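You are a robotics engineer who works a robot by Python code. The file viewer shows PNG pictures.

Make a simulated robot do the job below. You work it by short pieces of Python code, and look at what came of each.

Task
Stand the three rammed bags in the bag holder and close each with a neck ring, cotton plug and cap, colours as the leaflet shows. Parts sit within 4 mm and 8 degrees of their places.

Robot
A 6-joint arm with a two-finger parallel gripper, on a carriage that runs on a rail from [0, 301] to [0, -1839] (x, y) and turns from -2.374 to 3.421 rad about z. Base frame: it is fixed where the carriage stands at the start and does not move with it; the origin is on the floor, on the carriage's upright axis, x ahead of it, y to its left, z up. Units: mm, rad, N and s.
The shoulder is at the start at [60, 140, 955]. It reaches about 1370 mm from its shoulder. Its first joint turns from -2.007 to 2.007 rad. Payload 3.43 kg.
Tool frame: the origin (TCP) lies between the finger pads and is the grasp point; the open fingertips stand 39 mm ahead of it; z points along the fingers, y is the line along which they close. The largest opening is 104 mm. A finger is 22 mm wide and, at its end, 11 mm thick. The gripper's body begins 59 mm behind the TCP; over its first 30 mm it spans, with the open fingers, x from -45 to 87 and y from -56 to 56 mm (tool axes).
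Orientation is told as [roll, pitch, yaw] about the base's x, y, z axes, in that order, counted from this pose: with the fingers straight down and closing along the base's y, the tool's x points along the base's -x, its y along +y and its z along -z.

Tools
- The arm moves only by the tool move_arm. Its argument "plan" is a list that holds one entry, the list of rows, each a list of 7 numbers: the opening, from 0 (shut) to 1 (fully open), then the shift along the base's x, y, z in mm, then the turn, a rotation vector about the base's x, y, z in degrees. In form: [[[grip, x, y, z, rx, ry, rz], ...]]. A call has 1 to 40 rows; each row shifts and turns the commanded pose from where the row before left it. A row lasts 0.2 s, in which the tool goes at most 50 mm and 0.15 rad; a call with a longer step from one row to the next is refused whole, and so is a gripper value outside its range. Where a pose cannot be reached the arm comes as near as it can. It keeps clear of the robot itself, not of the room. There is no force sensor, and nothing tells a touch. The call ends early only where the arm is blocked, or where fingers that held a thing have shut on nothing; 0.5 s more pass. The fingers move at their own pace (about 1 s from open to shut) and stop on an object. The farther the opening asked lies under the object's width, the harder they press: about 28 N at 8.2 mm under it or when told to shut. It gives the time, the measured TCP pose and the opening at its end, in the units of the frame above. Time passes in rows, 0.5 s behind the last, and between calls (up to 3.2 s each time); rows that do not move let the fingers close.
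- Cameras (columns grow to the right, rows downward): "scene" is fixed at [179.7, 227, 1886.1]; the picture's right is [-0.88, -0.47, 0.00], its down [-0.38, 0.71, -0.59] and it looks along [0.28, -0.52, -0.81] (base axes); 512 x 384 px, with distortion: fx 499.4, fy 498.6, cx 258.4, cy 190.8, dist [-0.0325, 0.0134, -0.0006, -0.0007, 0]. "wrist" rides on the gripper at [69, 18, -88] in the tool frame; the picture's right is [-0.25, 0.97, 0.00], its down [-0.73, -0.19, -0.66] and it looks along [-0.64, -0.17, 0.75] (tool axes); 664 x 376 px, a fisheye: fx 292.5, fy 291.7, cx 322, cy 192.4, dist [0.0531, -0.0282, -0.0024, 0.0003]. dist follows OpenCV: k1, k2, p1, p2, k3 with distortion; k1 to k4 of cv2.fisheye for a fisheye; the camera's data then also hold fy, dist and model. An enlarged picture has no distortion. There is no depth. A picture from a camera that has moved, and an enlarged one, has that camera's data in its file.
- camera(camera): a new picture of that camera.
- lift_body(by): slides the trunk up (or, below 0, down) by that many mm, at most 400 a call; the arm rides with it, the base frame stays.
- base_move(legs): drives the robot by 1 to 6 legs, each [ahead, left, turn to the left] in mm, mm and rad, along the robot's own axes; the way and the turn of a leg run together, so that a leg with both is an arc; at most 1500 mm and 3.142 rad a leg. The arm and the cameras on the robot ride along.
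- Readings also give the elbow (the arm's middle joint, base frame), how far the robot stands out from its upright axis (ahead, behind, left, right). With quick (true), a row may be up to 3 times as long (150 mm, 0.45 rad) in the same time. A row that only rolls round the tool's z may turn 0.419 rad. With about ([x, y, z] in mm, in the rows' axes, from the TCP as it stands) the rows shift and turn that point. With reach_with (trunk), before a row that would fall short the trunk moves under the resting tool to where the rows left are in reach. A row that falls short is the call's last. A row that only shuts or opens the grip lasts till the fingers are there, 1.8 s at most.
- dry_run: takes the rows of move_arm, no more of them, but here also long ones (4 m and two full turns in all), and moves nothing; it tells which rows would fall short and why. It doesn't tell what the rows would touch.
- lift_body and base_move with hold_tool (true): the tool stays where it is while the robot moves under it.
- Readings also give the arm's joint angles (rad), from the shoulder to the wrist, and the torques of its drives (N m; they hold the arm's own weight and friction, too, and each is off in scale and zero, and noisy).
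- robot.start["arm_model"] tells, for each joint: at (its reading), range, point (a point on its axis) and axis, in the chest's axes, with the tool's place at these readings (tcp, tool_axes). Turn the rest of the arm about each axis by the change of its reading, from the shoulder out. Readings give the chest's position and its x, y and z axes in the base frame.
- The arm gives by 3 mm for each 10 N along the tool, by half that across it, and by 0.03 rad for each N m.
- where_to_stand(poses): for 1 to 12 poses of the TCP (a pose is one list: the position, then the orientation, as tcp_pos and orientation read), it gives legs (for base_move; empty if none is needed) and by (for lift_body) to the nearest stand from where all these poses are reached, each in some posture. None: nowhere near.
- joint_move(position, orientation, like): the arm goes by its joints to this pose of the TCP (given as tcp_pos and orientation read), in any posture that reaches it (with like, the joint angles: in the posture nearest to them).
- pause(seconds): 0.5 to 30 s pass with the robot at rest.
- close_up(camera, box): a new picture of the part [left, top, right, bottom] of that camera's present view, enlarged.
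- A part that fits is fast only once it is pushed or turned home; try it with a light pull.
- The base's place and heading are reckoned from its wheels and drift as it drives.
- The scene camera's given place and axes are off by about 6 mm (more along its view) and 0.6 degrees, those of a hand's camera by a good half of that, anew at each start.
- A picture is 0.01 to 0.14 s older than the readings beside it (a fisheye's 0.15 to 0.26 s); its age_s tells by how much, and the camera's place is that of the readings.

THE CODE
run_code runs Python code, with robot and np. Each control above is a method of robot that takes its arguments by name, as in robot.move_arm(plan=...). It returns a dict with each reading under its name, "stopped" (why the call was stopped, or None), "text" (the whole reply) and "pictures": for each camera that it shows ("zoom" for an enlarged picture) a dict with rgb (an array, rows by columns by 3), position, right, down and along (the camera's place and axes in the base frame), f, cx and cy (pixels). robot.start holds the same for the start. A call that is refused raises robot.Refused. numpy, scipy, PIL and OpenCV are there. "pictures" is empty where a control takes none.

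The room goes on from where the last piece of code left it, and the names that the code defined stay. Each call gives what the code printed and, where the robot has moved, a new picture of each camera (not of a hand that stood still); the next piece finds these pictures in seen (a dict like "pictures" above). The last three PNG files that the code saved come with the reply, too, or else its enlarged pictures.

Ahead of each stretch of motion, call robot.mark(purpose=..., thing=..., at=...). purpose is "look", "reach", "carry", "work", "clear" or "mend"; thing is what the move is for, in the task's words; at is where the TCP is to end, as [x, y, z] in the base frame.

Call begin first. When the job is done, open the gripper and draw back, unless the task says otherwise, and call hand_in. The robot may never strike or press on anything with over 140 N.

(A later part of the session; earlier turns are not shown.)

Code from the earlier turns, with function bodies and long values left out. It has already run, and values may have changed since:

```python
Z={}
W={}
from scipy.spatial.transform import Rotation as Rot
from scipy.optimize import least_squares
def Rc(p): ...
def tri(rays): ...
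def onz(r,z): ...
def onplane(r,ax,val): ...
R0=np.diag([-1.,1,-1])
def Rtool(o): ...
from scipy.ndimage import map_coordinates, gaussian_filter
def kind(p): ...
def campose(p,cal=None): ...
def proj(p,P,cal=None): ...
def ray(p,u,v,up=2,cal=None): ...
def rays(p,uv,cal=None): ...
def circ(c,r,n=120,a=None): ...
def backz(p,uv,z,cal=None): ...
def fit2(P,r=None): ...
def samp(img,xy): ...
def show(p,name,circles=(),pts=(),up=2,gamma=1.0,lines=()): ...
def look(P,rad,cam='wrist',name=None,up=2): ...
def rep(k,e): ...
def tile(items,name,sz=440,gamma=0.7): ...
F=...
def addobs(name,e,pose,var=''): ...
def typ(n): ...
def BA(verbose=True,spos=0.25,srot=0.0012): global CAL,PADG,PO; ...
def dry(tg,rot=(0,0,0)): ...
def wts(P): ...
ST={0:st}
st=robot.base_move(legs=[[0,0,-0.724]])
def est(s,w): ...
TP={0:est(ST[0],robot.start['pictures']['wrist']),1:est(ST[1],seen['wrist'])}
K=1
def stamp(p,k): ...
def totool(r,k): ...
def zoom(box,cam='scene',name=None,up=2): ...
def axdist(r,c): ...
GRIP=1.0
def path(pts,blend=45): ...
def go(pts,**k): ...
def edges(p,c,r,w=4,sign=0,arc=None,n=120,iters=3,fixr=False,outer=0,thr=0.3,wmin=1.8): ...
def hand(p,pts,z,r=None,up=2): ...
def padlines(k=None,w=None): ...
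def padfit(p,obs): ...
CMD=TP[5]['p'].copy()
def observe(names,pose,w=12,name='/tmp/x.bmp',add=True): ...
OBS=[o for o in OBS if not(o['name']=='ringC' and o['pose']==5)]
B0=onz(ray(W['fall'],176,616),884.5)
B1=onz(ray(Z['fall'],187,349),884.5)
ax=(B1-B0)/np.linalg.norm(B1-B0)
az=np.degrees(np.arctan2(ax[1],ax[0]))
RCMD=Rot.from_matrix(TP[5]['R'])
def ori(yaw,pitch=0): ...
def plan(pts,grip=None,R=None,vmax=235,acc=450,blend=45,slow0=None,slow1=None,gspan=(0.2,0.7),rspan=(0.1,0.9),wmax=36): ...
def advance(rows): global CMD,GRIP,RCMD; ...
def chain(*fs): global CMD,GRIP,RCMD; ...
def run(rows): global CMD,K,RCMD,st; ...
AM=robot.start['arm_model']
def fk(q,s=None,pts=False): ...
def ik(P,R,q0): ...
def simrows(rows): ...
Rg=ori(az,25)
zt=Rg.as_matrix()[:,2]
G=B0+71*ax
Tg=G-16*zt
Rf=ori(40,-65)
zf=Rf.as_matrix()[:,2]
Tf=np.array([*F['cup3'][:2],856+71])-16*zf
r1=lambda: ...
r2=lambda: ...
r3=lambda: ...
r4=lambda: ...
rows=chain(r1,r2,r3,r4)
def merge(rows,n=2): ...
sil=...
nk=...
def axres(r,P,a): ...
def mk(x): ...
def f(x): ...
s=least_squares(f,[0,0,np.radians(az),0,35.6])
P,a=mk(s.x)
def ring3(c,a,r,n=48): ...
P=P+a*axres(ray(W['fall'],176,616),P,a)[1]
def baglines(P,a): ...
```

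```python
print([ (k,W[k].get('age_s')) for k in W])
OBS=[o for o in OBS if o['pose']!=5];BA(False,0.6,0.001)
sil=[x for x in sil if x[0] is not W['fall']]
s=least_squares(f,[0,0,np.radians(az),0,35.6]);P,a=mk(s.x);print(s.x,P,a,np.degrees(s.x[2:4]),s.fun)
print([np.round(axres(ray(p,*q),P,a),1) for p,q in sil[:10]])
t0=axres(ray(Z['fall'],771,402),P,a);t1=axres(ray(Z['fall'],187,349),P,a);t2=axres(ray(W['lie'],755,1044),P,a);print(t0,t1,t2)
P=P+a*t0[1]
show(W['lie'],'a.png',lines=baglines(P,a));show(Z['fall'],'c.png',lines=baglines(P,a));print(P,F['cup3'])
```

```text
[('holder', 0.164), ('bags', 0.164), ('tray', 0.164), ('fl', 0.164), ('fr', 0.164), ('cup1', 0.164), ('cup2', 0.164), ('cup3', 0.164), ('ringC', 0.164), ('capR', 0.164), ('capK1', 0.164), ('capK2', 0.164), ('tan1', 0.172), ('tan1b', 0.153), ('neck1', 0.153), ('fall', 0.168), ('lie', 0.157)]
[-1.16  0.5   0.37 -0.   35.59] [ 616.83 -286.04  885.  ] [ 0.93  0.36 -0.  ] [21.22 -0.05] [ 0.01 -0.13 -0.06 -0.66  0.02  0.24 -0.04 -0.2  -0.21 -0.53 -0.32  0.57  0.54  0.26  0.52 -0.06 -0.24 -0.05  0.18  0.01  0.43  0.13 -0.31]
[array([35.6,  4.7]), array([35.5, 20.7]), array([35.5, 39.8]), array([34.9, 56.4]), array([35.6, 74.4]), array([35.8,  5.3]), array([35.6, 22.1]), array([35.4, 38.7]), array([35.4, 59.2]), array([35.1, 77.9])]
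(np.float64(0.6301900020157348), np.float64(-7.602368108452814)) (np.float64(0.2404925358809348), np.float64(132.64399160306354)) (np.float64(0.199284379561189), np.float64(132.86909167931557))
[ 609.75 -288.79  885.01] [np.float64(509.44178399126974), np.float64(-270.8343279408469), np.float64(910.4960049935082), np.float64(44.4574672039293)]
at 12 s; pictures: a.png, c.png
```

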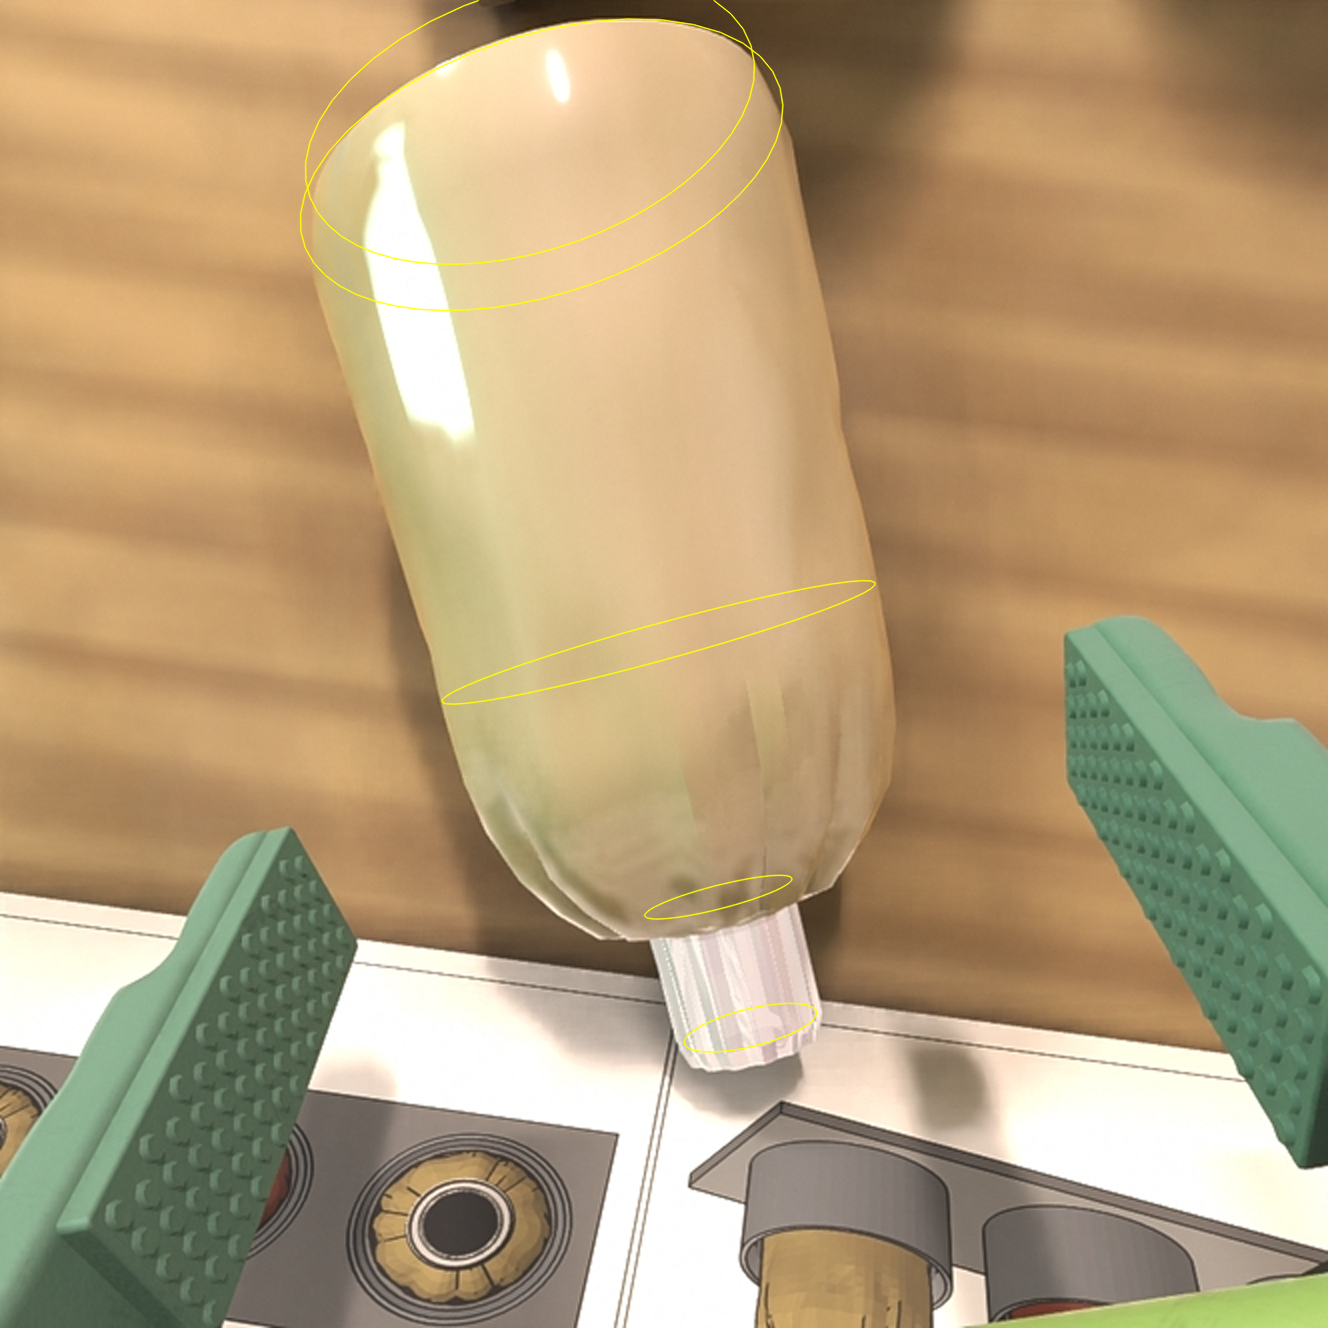

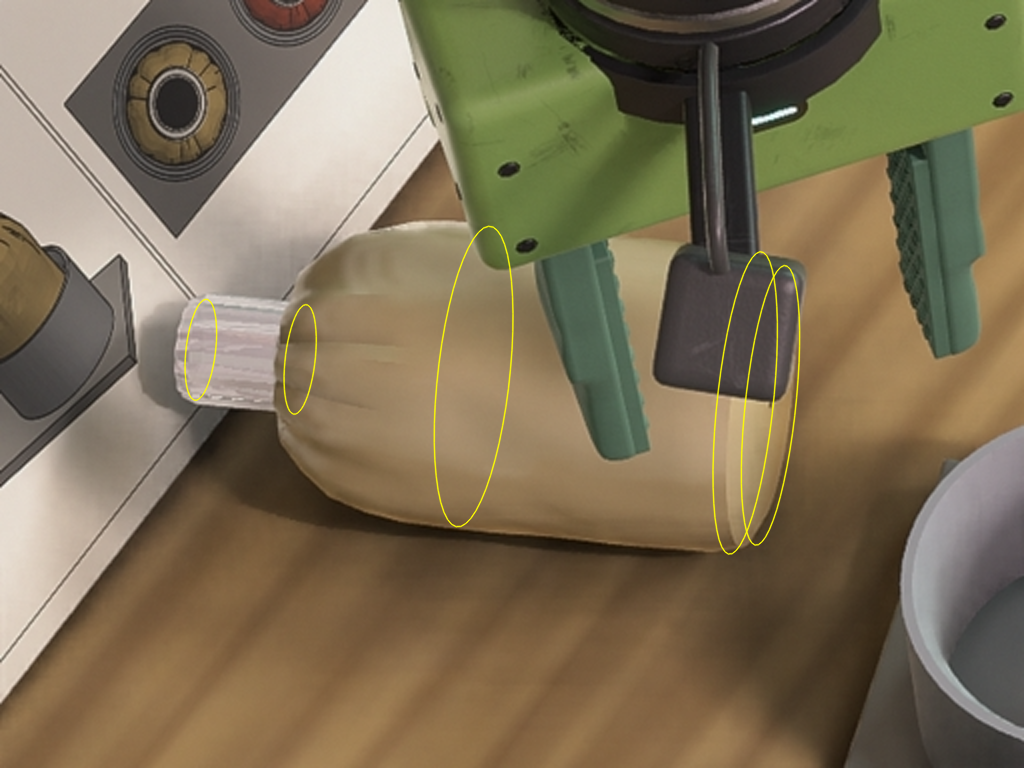

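```python
ax=a*[1,1,0];ax/=np.linalg.norm(ax);az=np.degrees(np.arctan2(ax[1],ax[0]));B0=P.copy()
Rg=ori(az,25);zt=Rg.as_matrix()[:,2];G=B0+75*ax;Tg=G-17*zt;print(Tg)
robot.mark(purpose='mend',thing='fallen tan bag',at=[float(v) for v in Tg])
hold=lambda g,n=1:[[float(g),0.,0.,0.,0.,0.,0.]]*n
run(plan([Tg],grip=88/104,R=Rg,vmax=100,acc=300,gspan=(0.4,0.95))+hold(88/104)+hold(0,2))
W['g0']=zoom([170,20,500,300],'wrist');show(W['g0'],'a.png',lines=baglines(P+3.3*ax,ax))
```

```text
[ 686.36 -259.04  900.41]
K 7 t 14.3 cmd [ 686.36 -259.04  900.41] tcp-cmd [ 0.14 -0.06  0.59] est-cmd [ 0.34 -0.72 -0.38] rot err mrad [-3.46  1.45  2.04] w 71.5 
   q [-0.291, 0.723, 0.0, 1.799, -0.377, 0.97, -0.525] tq [-0.32, -56.26, 0.85, -10.55, -0.29, 0.64, -0.09]
at 14 s; pictures: scene, wrist, a.png
```

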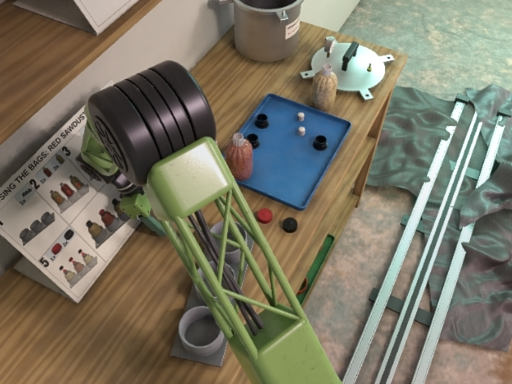

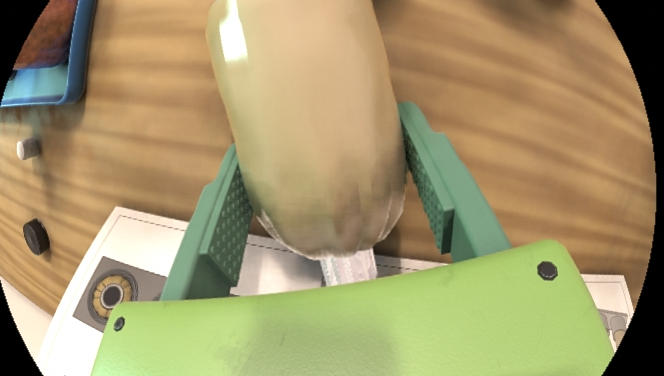

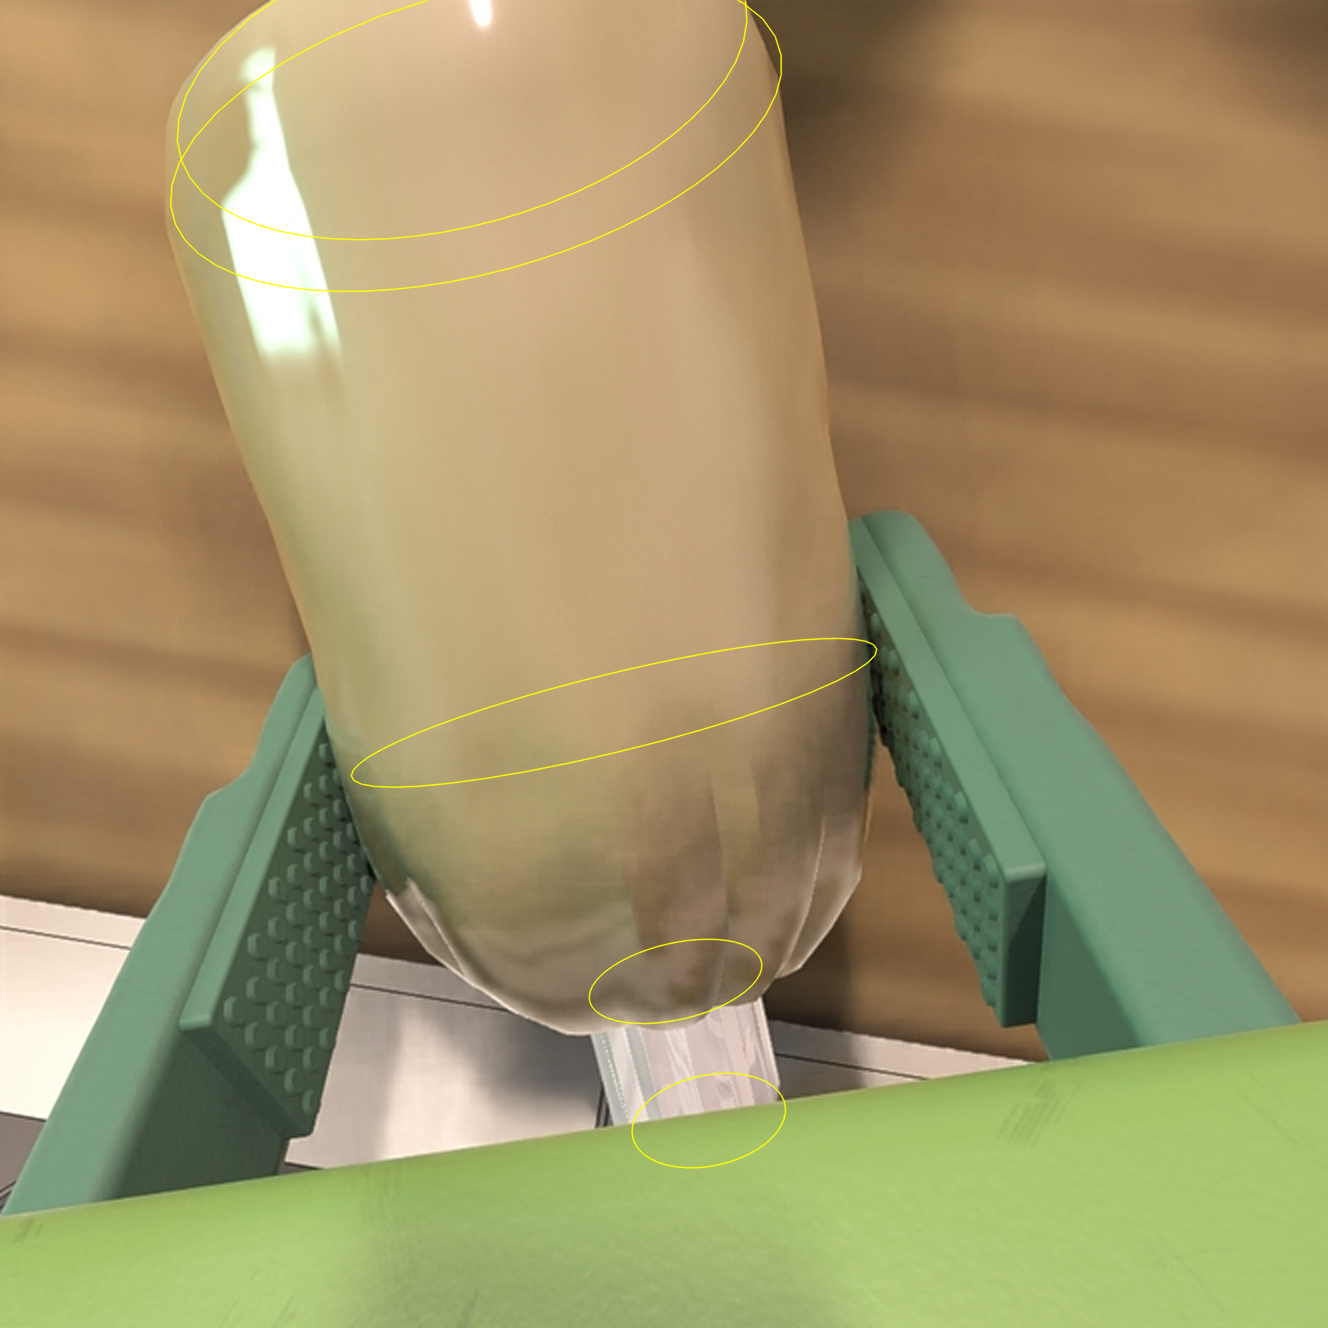

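```python
run(plan([Tg+[0,0,15]-5*ax],vmax=40,acc=100)+hold(0,2))
W['g1']=zoom([170,20,500,300],'wrist')
T7=TP[7];bp=T7['R'].T@(P+3.3*ax-T7['p']);ba=T7['R'].T@ax
def held(k=None):
    T=TP[k or K];return T['p']+T['R']@bp,T['R']@ba
show(W['g1'],'a.png',lines=baglines(*held()))
```

```text
K 8 t 15.6 cmd [ 681.7  -260.85  915.41] tcp-cmd [-0.8   0.45 -0.01] est-cmd [ 0.03 -0.25 -0.57] rot err mrad [-1.28  0.03  1.  ] w 71.5 
   q [-0.286, 0.702, 0.0, 1.803, -0.374, 0.984, -0.538] tq [-0.81, -57.77, 0.72, -11.81, -0.4, 1.09, -0.1]
at 16 s; pictures: scene, wrist, a.png
```

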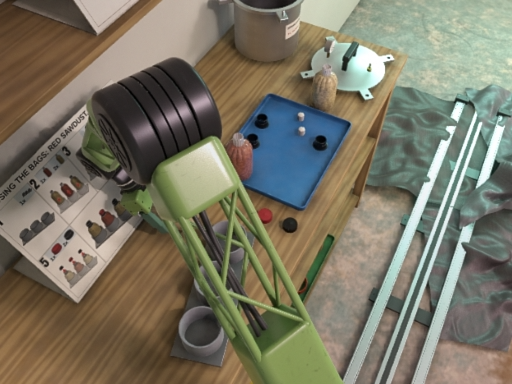

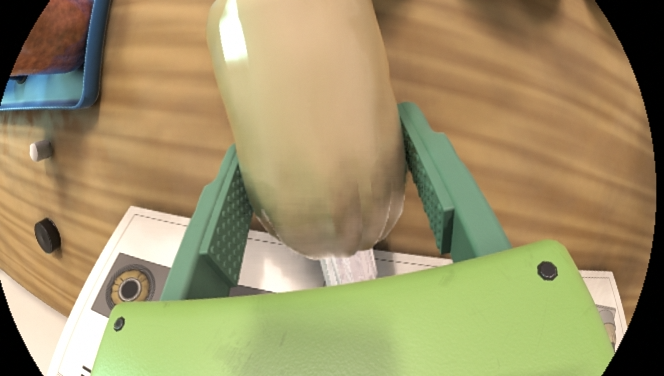

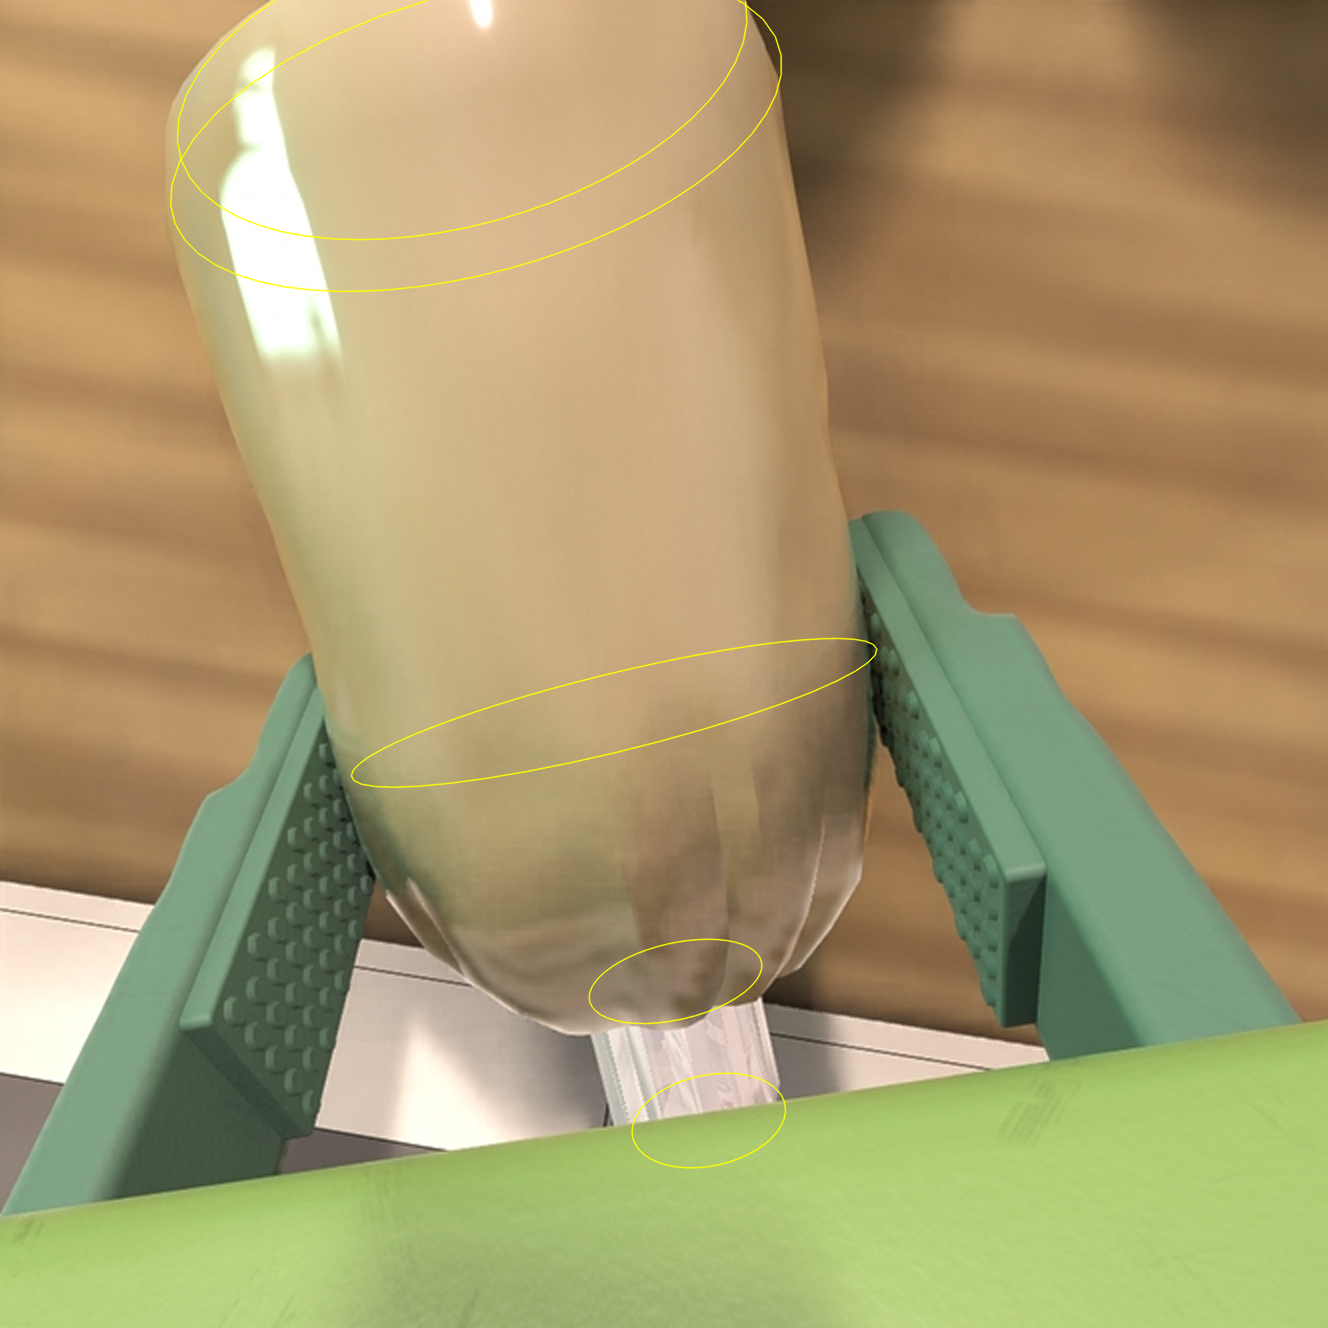

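```python
def boxpts(x,y,z,n=5):
    return np.array([[a,b,c] for a in np.linspace(*x,n) for b in np.linspace(*y,n) for c in np.linspace(*z,n)])
def tipz(w): return PADG[2]-0.172*(103.9-w)
def handpts(w):
    t=tipz(w)
    return {'finger':np.vstack([boxpts((-11,11),(s*w/2,s*(w/2+11)),(t-30,t)) for s in(-1,1)]+[boxpts((-11,11),(s*w/2,s*(w/2+15)),(t-90,t-30)) for s in(-1,1)]),
     'body':boxpts((-45,45),(-58,58),(-125,-59),7),'cam':boxpts((55,98),(0,38),(-118,-74)),'wrist':boxpts((-50,50),(-55,55),(-260,-125))}
def cyl(c,r,z1):
    return lambda Q:np.hypot(np.maximum(np.hypot(Q[:,0]-c[0],Q[:,1]-c[1])-r,0),np.maximum(Q[:,2]-z1,0))
def leaflet(Q):
    d=-(Q[:,0]-(734+0.586*(Q[:,2]-851)-0.03*(Q[:,1]+240)))*0.863
    return np.sqrt(np.maximum(d,0)**2+np.maximum(-416-Q[:,1],0)**2+np.maximum(Q[:,1]-10,0)**2)
OBST={'table':lambda Q:Q[:,2]-849,'leaflet':leaflet,'redbag':cyl([599.5,-488],37,993),'tan2':cyl([513,-830],37,990),
 'shelf':lambda Q:np.hypot(np.maximum(710-Q[:,0],0),np.maximum(1355-Q[:,2],0))}
for k in('cup1','cup2','cup3'):OBST[k]=cyl(F[k],44.5,911)
for k in('capR','capK1','capK2'):OBST[k]=cyl(F[k],19.5,864)
def clear(rows,extra=None,wmin=0,lim=45):
    Pp=CMD.copy();R=RCMD;best={}
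    for i,r in enumerate(rows):
        for j in range(3):
            Pp=Pp+np.array(r[1:4])/3;R=Rot.from_rotvec(np.array(r[4:])/3,degrees=True)*R
            H=handpts(max(wmin,r[0]*104))
            if extra is not None:H['held']=extra
            for hn,Q in H.items():
                Q=R.apply(Q)+Pp
                for on,fn in OBST.items():
                    d=fn(Q).min()
                    if d<best.get((hn,on),(lim,))[0]:best[(hn,on)]=(round(float(d),1),i)
    print(len(rows),'rows; clearances',best)
bagpts=np.vstack([ring3(bp+ba*h,ba,r,24) for h,r in [(-3,0),(0,33),(6,36),(40,36),(85,36),(110,25),(137,13)]])
Rf=ori(58,-65);print(Rf.apply(ba))
Tf=np.array([*F['cup3'][:2],856.5])-Rf.apply(bp);print(Tf)
rows=plan([CMD+[-14,-5,45],[600,-290,1020],Tf+[0,0,88],Tf+[0,0,70]],R=Rf,rspan=(0.05,0.9),vmax=150,acc=250,wmax=33)+hold(0)
clear(rows,bagpts,71.5);simrows(rows[:]);print(robot.dry_run(plan=[chain(rows,lambda:plan([Tf-[0,0,3]]))])['text'])
```

```text
[ 0. -0.  1.]
[ 502.21 -284.28  935.4 ]
21 rows; clearances {('finger', 'table'): (33.3, 0), ('body', 'leaflet'): (26.6, 0), ('wrist', 'leaflet'): (30.3, 0), ('held', 'table'): (17.0, 0), ('held', 'leaflet'): (17.3, 0), ('held', 'cup3'): (12.5, 19), ('held', 'cup2'): (36.1, 19)}
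[ 680. -261.  920.] [-0.28  0.7  -0.    1.8  -0.37  0.99 -0.54] [ 765. -229. 1114.]
[ 675. -263.  933.] [-0.28  0.68 -0.    1.81 -0.37  1.   -0.55] [ 759. -231. 1128.]
[ 666. -266.  952.] [-0.25  0.64 -0.    1.83 -0.31  0.96 -0.65] [ 738. -242. 1152.]
[ 658. -269.  964.] [-0.22  0.6  -0.    1.85 -0.22  0.9  -0.78] [ 712. -257. 1171.]
[ 650. -272.  974.] [-0.19  0.57 -0.    1.88 -0.12  0.84 -0.92] [ 687. -272. 1185.]
[ 643. -275.  982.] [-0.15  0.55  0.    1.9   0.    0.8  -1.09] [ 663. -288. 1195.]
[ 636. -277.  988.] [-0.11  0.53 -0.    1.92  0.14  0.78 -1.26] [ 639. -304. 1201.]
[ 629. -280.  994.] [-0.08  0.52 -0.    1.94  0.28  0.77 -1.45] [ 616. -321. 1204.]
[ 622. -282. 1000.] [-0.04  0.51 -0.    1.95  0.42  0.78 -1.63] [ 594. -338. 1204.]
[ 615. -283. 1004.] [ 0.    0.51  0.    1.97  0.55  0.82 -1.81] [ 572. -355. 1202.]
[ 607. -285. 1009.] [ 0.04  0.51  0.    1.98  0.67  0.86 -1.97] [ 551. -371. 1197.]
[ 599. -286. 1013.] [ 0.08  0.51 -0.    2.    0.77  0.92 -2.12] [ 531. -387. 1189.]
[ 590. -287. 1016.] [ 0.11  0.52  0.    2.01  0.85  1.   -2.25] [ 511. -401. 1180.]
[ 580. -288. 1018.] [ 0.14  0.53  0.    2.02  0.91  1.07 -2.37] [ 493. -415. 1167.]
[ 568. -288. 1020.] [ 0.18  0.55 -0.    2.04  0.96  1.16 -2.48] [ 474. -428. 1153.]
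[ 555. -287. 1022.] [ 0.21  0.57 -0.    2.06  1.    1.24 -2.58] [ 456. -439. 1136.]
[ 536. -286. 1022.] [ 0.24  0.58 -0.    2.08  1.02  1.33 -2.68] [ 433. -448. 1118.]
[ 513. -285. 1018.] [ 0.27  0.59  0.    2.11  1.01  1.35 -2.73] [ 410. -450. 1109.]
[ 503. -284. 1010.] [ 0.29  0.59 -0.    2.13  1.    1.34 -2.75] [ 400. -449. 1101.]
[ 502. -284. 1005.] [ 0.29  0.6   0.    2.13  1.    1.34 -2.76] [ 399. -449. 1096.]
[ 502. -284. 1005.] [ 0.29  0.6   0.    2.13  1.    1.34 -2.76] [ 399. -449. 1096.]
every row is in reach
at 16 s; pictures: scene, wrist
```

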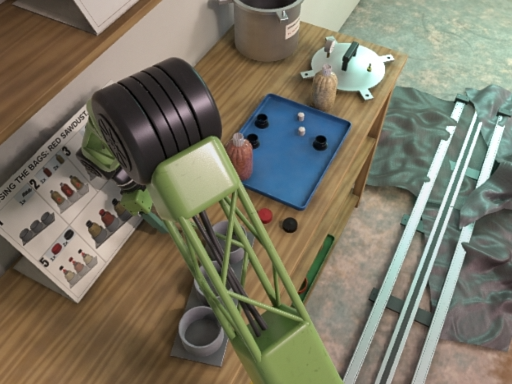

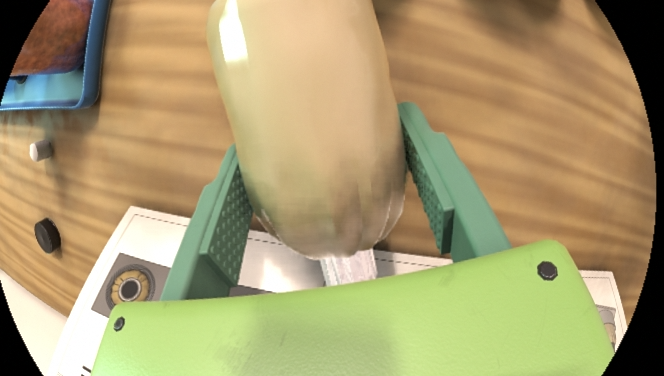

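```python
robot.mark(purpose='mend',thing='fallen tan bag, upright into the holder',at=[float(v) for v in Tf])
run(rows)
W['g2']=zoom([170,0,500,300],'wrist');f3=F['cup3'];show(W['g2'],'a.png',lines=baglines(*held()),circles=[(f3[:3],f3[3])])
Z['g2']=look([509,-271,970],110,'scene');show(Z['g2'],'b.png',lines=baglines(*held()),circles=[(f3[:3],f3[3])])
print(held())
```

```text
K 9 t 20.0 cmd [ 502.21 -284.28 1005.4 ] tcp-cmd [0.69 1.28 1.  ] est-cmd [0.18 1.06 1.45] rot err mrad [ 1.49  2.34 -1.69] w 71.5 
   q [0.284, 0.597, 0.0, 2.133, 1.004, 1.337, -2.756] tq [-0.36, -48.64, 0.91, -8.57, 0.71, 1.79, -0.11]
(array([ 509.46, -269.67,  927.95]), array([ 0., -0.,  1.]))
at 20 s; pictures: scene, wrist, a.png, b.png
```

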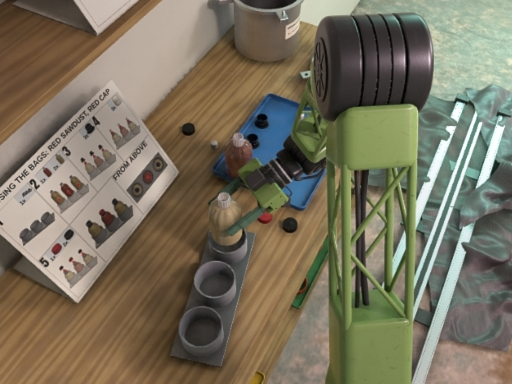

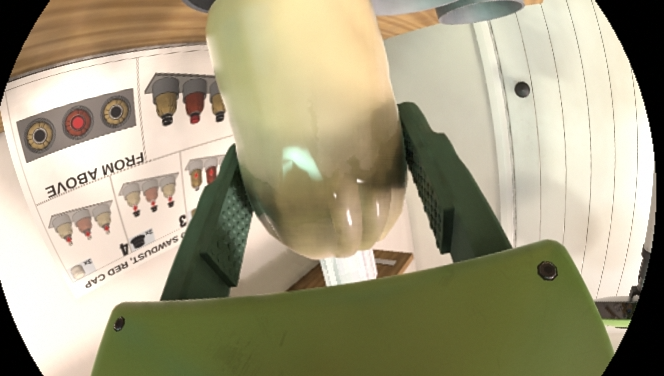

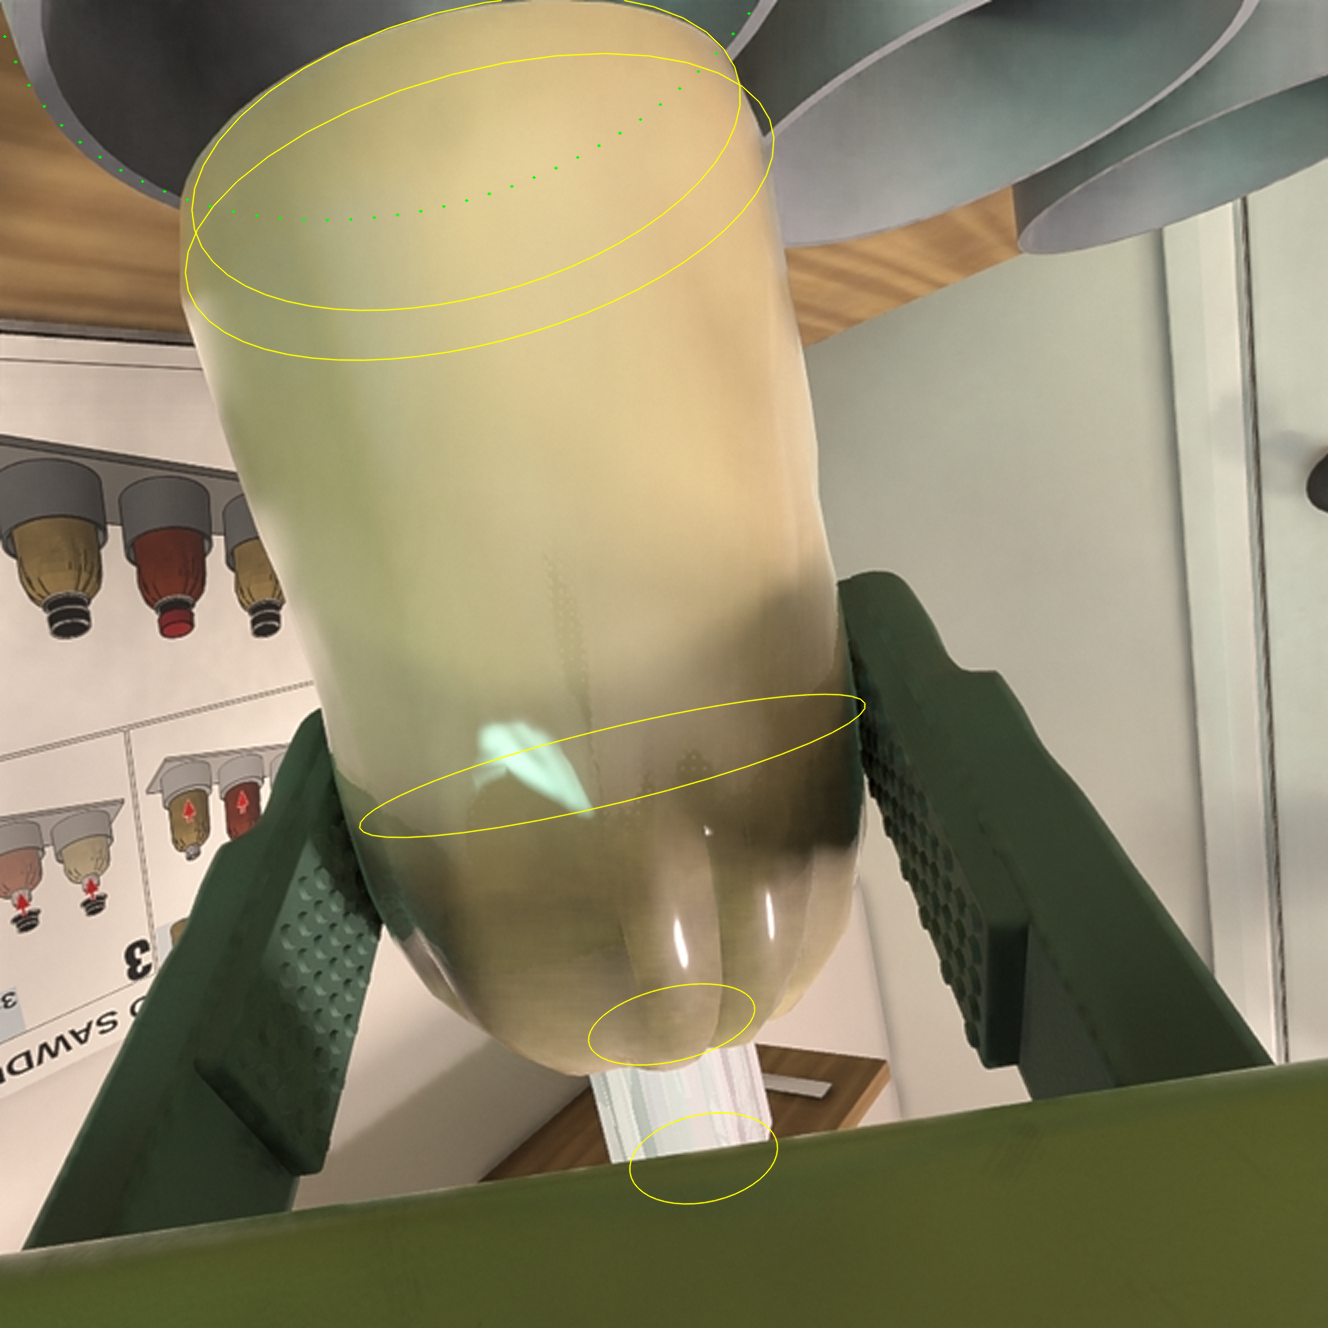

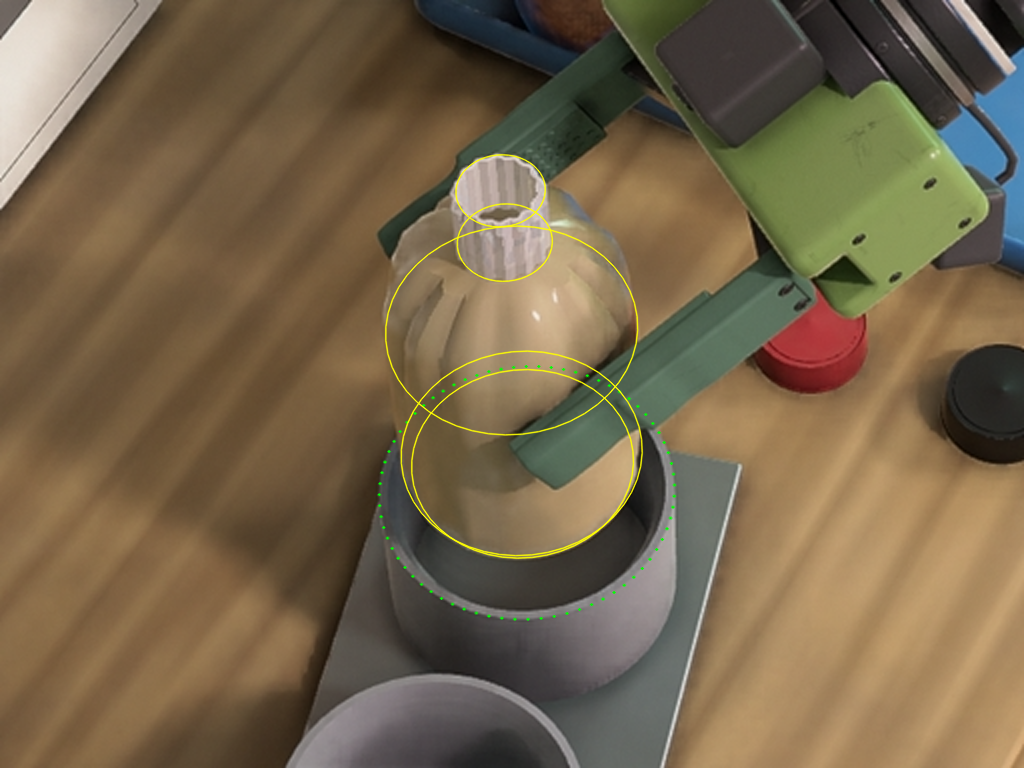

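```python
Tf=CMD+[-1.0,-0.3,-70]
rows=plan([CMD+[-1,-.3,-10],Tf],vmax=80,acc=200,slow1=(10,30))+hold(0);clear(rows,None,71.5)
run(rows)
W['g3']=zoom([170,0,500,300],'wrist');show(W['g3'],'a.png',lines=baglines(*held()),circles=[(f3[:3],f3[3])])
Z['g3']=look([509,-271,940],90,'scene');show(Z['g3'],'b.png',lines=baglines(*held())[3:],circles=[(f3[:3],f3[3])])
print(held())
```

```text
9 rows; clearances {('finger', 'cup3'): (0.5, 8), ('finger', 'cup2'): (27.2, 7), ('cam', 'capR'): (21.7, 8), ('cam', 'capK1'): (20.2, 8), ('cam', 'table'): (28.9, 8), ('body', 'cup3'): (43.7, 8)}
K 10 t 21.9 cmd [ 501.21 -284.58  935.4 ] tcp-cmd [-0.31  3.08  6.4 ] est-cmd [-0.64  2.26  5.83] rot err mrad [ 6.32 -5.53 -1.34] w 71.5 
   q [0.288, 0.693, 0.0, 2.159, 1.031, 1.281, -2.868] tq [2.96, -39.85, 1.07, -5.61, -0.78, -3.56, -0.07]
(array([ 508.26, -268.38,  862.46]), array([-0.01, -0.01,  1.  ]))
at 22 s; pictures: scene, wrist, a.png, b.png
```

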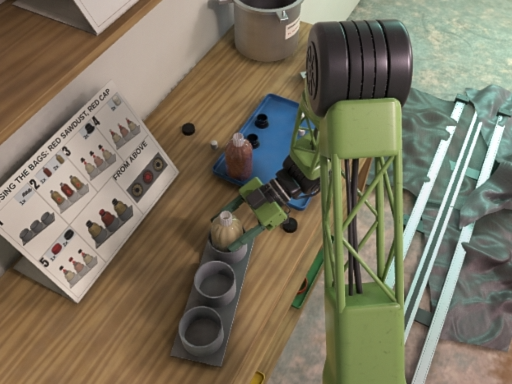

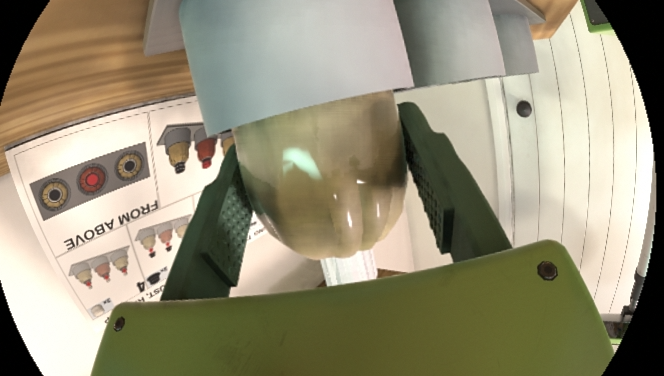

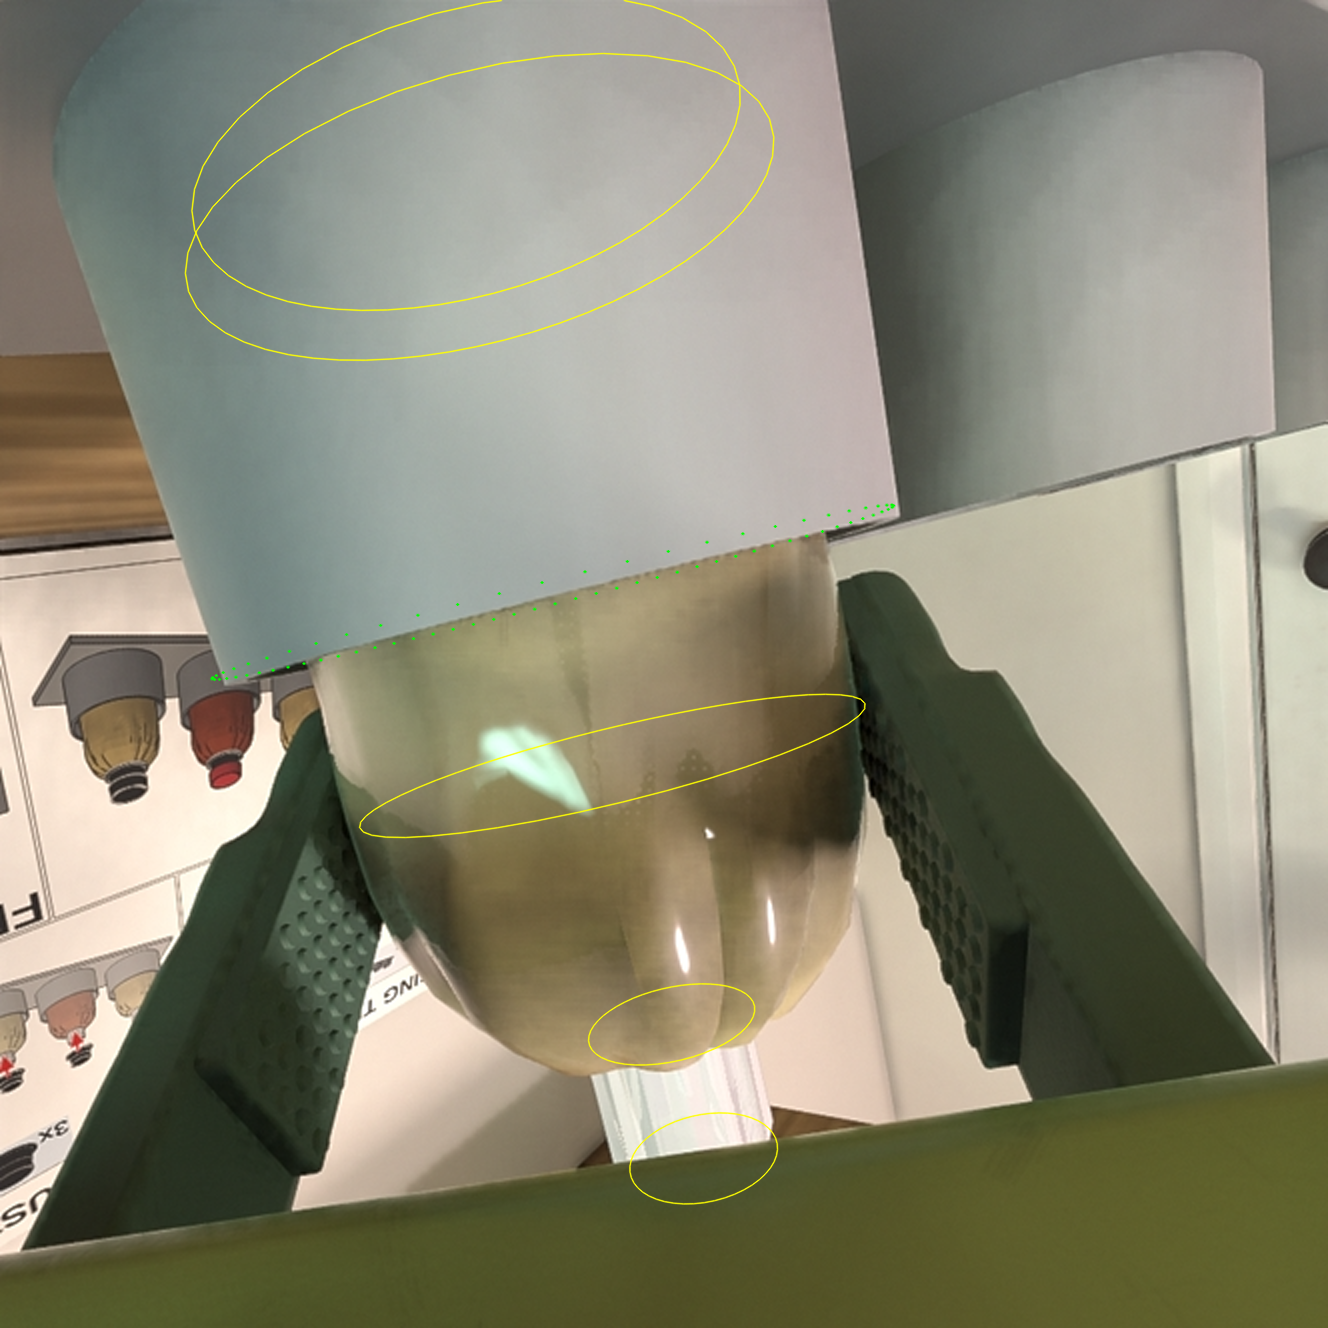

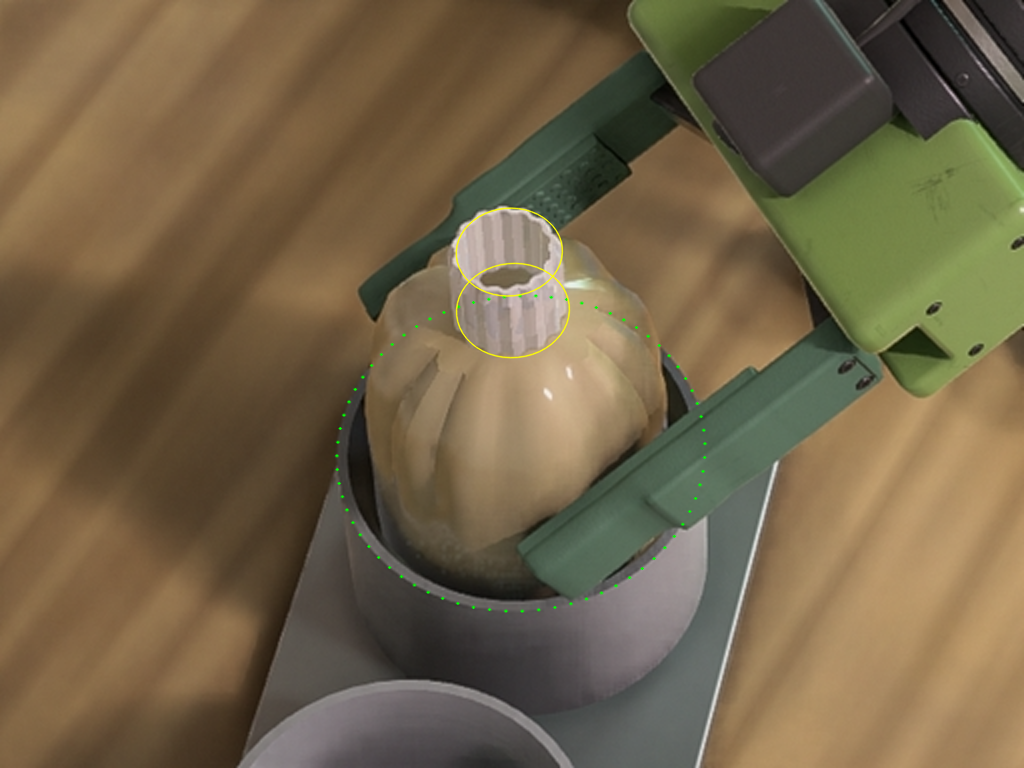

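```python
def bagobs(c,top):
    a=cyl(c,36,top-50);b=cyl(c,30,top-27);n=cyl(c,14,top);return lambda Q:np.minimum(np.minimum(a(Q),b(Q)),n(Q))
OBST['bag3']=bagobs(F['cup3'],999);OBST['redbag']=bagobs([599.5,-488],992);OBST['tan2']=bagobs(onz(ray(Z['tan2'],538,129),988),989);print(onz(ray(Z['tan2'],538,129),988))
zf=RCMD.as_matrix()[:,2]
rel=[[0.,0,0,3.5,0,0,0],[88/104,0,0,1.5,0,0,0],[88/104,0,0,1.5,0,0,0]]
r2=lambda:plan([CMD-35*zf+[0,0,75],[525,-400,1085],[599.5,-488,1072],[599.5,-488,1028]],grip=96/104,R=ori(0),rspan=(0.08,0.85),wmax=38)
rows=chain(rel,r2,hold(96/104));clear(rows,None,71.5);print(robot.dry_run(plan=[rows])['text']);simrows(rows)
```

```text
[ 510.58 -838.25  988.  ]
21 rows; clearances {('finger', 'cup2'): (22.8, 1), ('finger', 'cup3'): (1.6, 0), ('finger', 'bag3'): (0.0, 0), ('body', 'cup3'): (44.3, 0), ('body', 'bag3'): (31.6, 0), ('cam', 'table'): (30.0, 0), ('cam', 'capR'): (22.4, 0), ('cam', 'capK1'): (21.2, 0), ('finger', 'redbag'): (31.4, 20)}
every row is in reach
[ 501. -285.  939.] [ 0.29  0.69 -0.    2.16  1.03  1.27 -2.87] [ 398. -449. 1030.]
[ 501. -285.  940.] [ 0.29  0.69 -0.    2.16  1.03  1.28 -2.86] [ 398. -449. 1031.]
[ 501. -285.  942.] [ 0.29  0.69 -0.    2.16  1.03  1.28 -2.86] [ 398. -449. 1033.]
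[ 500. -287.  950.] [ 0.29  0.68 -0.    2.15  1.02  1.29 -2.85] [ 397. -452. 1040.]
[ 495. -294.  973.] [ 0.3   0.65 -0.    2.14  1.    1.31 -2.81] [ 392. -458. 1064.]
[ 490. -305. 1006.] [ 0.32  0.58  0.    2.12  0.98  1.29 -2.69] [ 384. -460. 1109.]
[ 490. -317. 1026.] [ 0.32  0.53  0.    2.1   0.96  1.22 -2.55] [ 383. -459. 1146.]
[ 494. -329. 1040.] [ 0.31  0.5   0.    2.08  0.93  1.15 -2.42] [ 387. -456. 1176.]
[ 498. -342. 1050.] [ 0.3   0.47  0.    2.06  0.89  1.08 -2.28] [ 396. -454. 1201.]
[ 504. -354. 1057.] [ 0.28  0.45 -0.    2.03  0.83  1.01 -2.13] [ 407. -451. 1222.]
[ 509. -366. 1065.] [ 0.26  0.43  0.    2.    0.75  0.95 -1.96] [ 421. -447. 1242.]
[ 516. -378. 1071.] [ 0.23  0.42  0.    1.97  0.65  0.9  -1.79] [ 438. -444. 1260.]
[ 523. -391. 1076.] [ 0.21  0.42  0.    1.94  0.53  0.86 -1.6 ] [ 457. -442. 1274.]
[ 531. -405. 1079.] [ 0.18  0.43 -0.    1.9   0.4   0.84 -1.4 ] [ 480. -441. 1284.]
[ 542. -419. 1081.] [ 0.15  0.44 -0.    1.85  0.26  0.84 -1.19] [ 507. -442. 1291.]
[ 556. -437. 1080.] [ 0.13  0.47  0.    1.79  0.12  0.87 -0.99] [ 539. -447. 1293.]
[ 577. -462. 1075.] [ 0.1   0.52  0.    1.71  0.01  0.91 -0.83] [ 576. -463. 1290.]
[ 594. -482. 1059.] [ 0.1   0.56  0.    1.66  0.    0.92 -0.82] [ 594. -482. 1273.]
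[ 599. -488. 1036.] [ 0.1   0.59 -0.    1.66  0.    0.89 -0.82] [ 599. -488. 1251.]
[ 600. -488. 1028.] [ 0.1   0.59 -0.    1.67  0.    0.88 -0.82] [ 600. -488. 1242.]
[ 600. -488. 1028.] [ 0.1   0.59 -0.    1.67  0.    0.88 -0.82] [ 600. -488. 1242.]
at 22 s; pictures: scene, wrist
```

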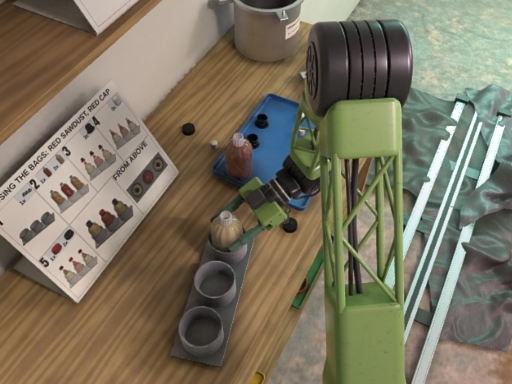

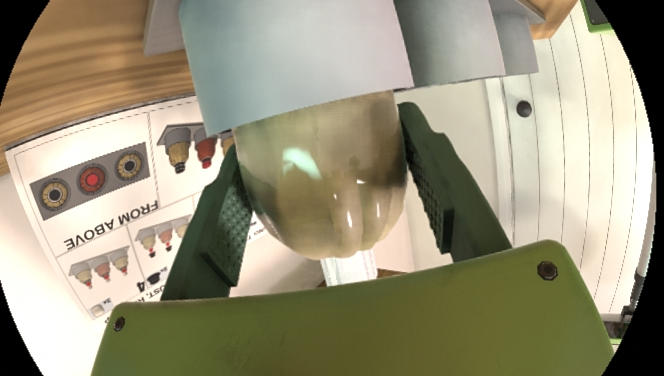

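```python
fl=lambda v:[float(round(x,1)) for x in v]
robot.mark(purpose='clear',thing='first tan bag',at=fl(CMD-35*zf+[0,0,79]))
run([[0.,0,0,4.,0,0,0]]+hold(90/104))
assert st['gripper_width']>86
rows=chain(r2,hold(96/104));clear(rows)
robot.mark(purpose='reach',thing='red bag',at=[599.5,-488,947])
run(rows)
W['neckR']=look([599.5,-488,987],22,name='a.png')
W['redb']=look([599.5,-488,960],60,name='b.png')
```

```text
K 11 t 22.8 cmd [ 501.21 -284.58  939.4 ] tcp-cmd [1.89 0.78 1.2 ] est-cmd [0.87 0.88 0.82] rot err mrad [-4.05 -1.91 -0.43] w 89.7 
   q [0.286, 0.689, 0.0, 2.159, 1.031, 1.272, -2.869] tq [-0.56, -51.45, 0.5, -5.99, 0.37, 1.38, -0.05]
18 rows; clearances {('finger', 'cup2'): (24.0, 0), ('finger', 'cup3'): (5.9, 0), ('finger', 'bag3'): (8.7, 1), ('body', 'bag3'): (35.1, 0), ('cam', 'table'): (35.5, 0), ('cam', 'capR'): (26.4, 0), ('cam', 'capK1'): (26.1, 0), ('finger', 'redbag'): (31.4, 17)}
K 12 t 26.8 cmd [ 599.5 -488.  1028. ] tcp-cmd [0.7 1.2 0.2] est-cmd [ 0.85 -0.07 -0.23] rot err mrad [0.  0.8 3.9] w 96.1 
   q [0.101, 0.593, 0.0, 1.67, 0.0, 0.876, -0.817] tq [-0.13, -54.28, 0.87, -14.14, 0.04, 0.17, -0.11]
at 27 s; pictures: scene, wrist, a.png, b.png
```

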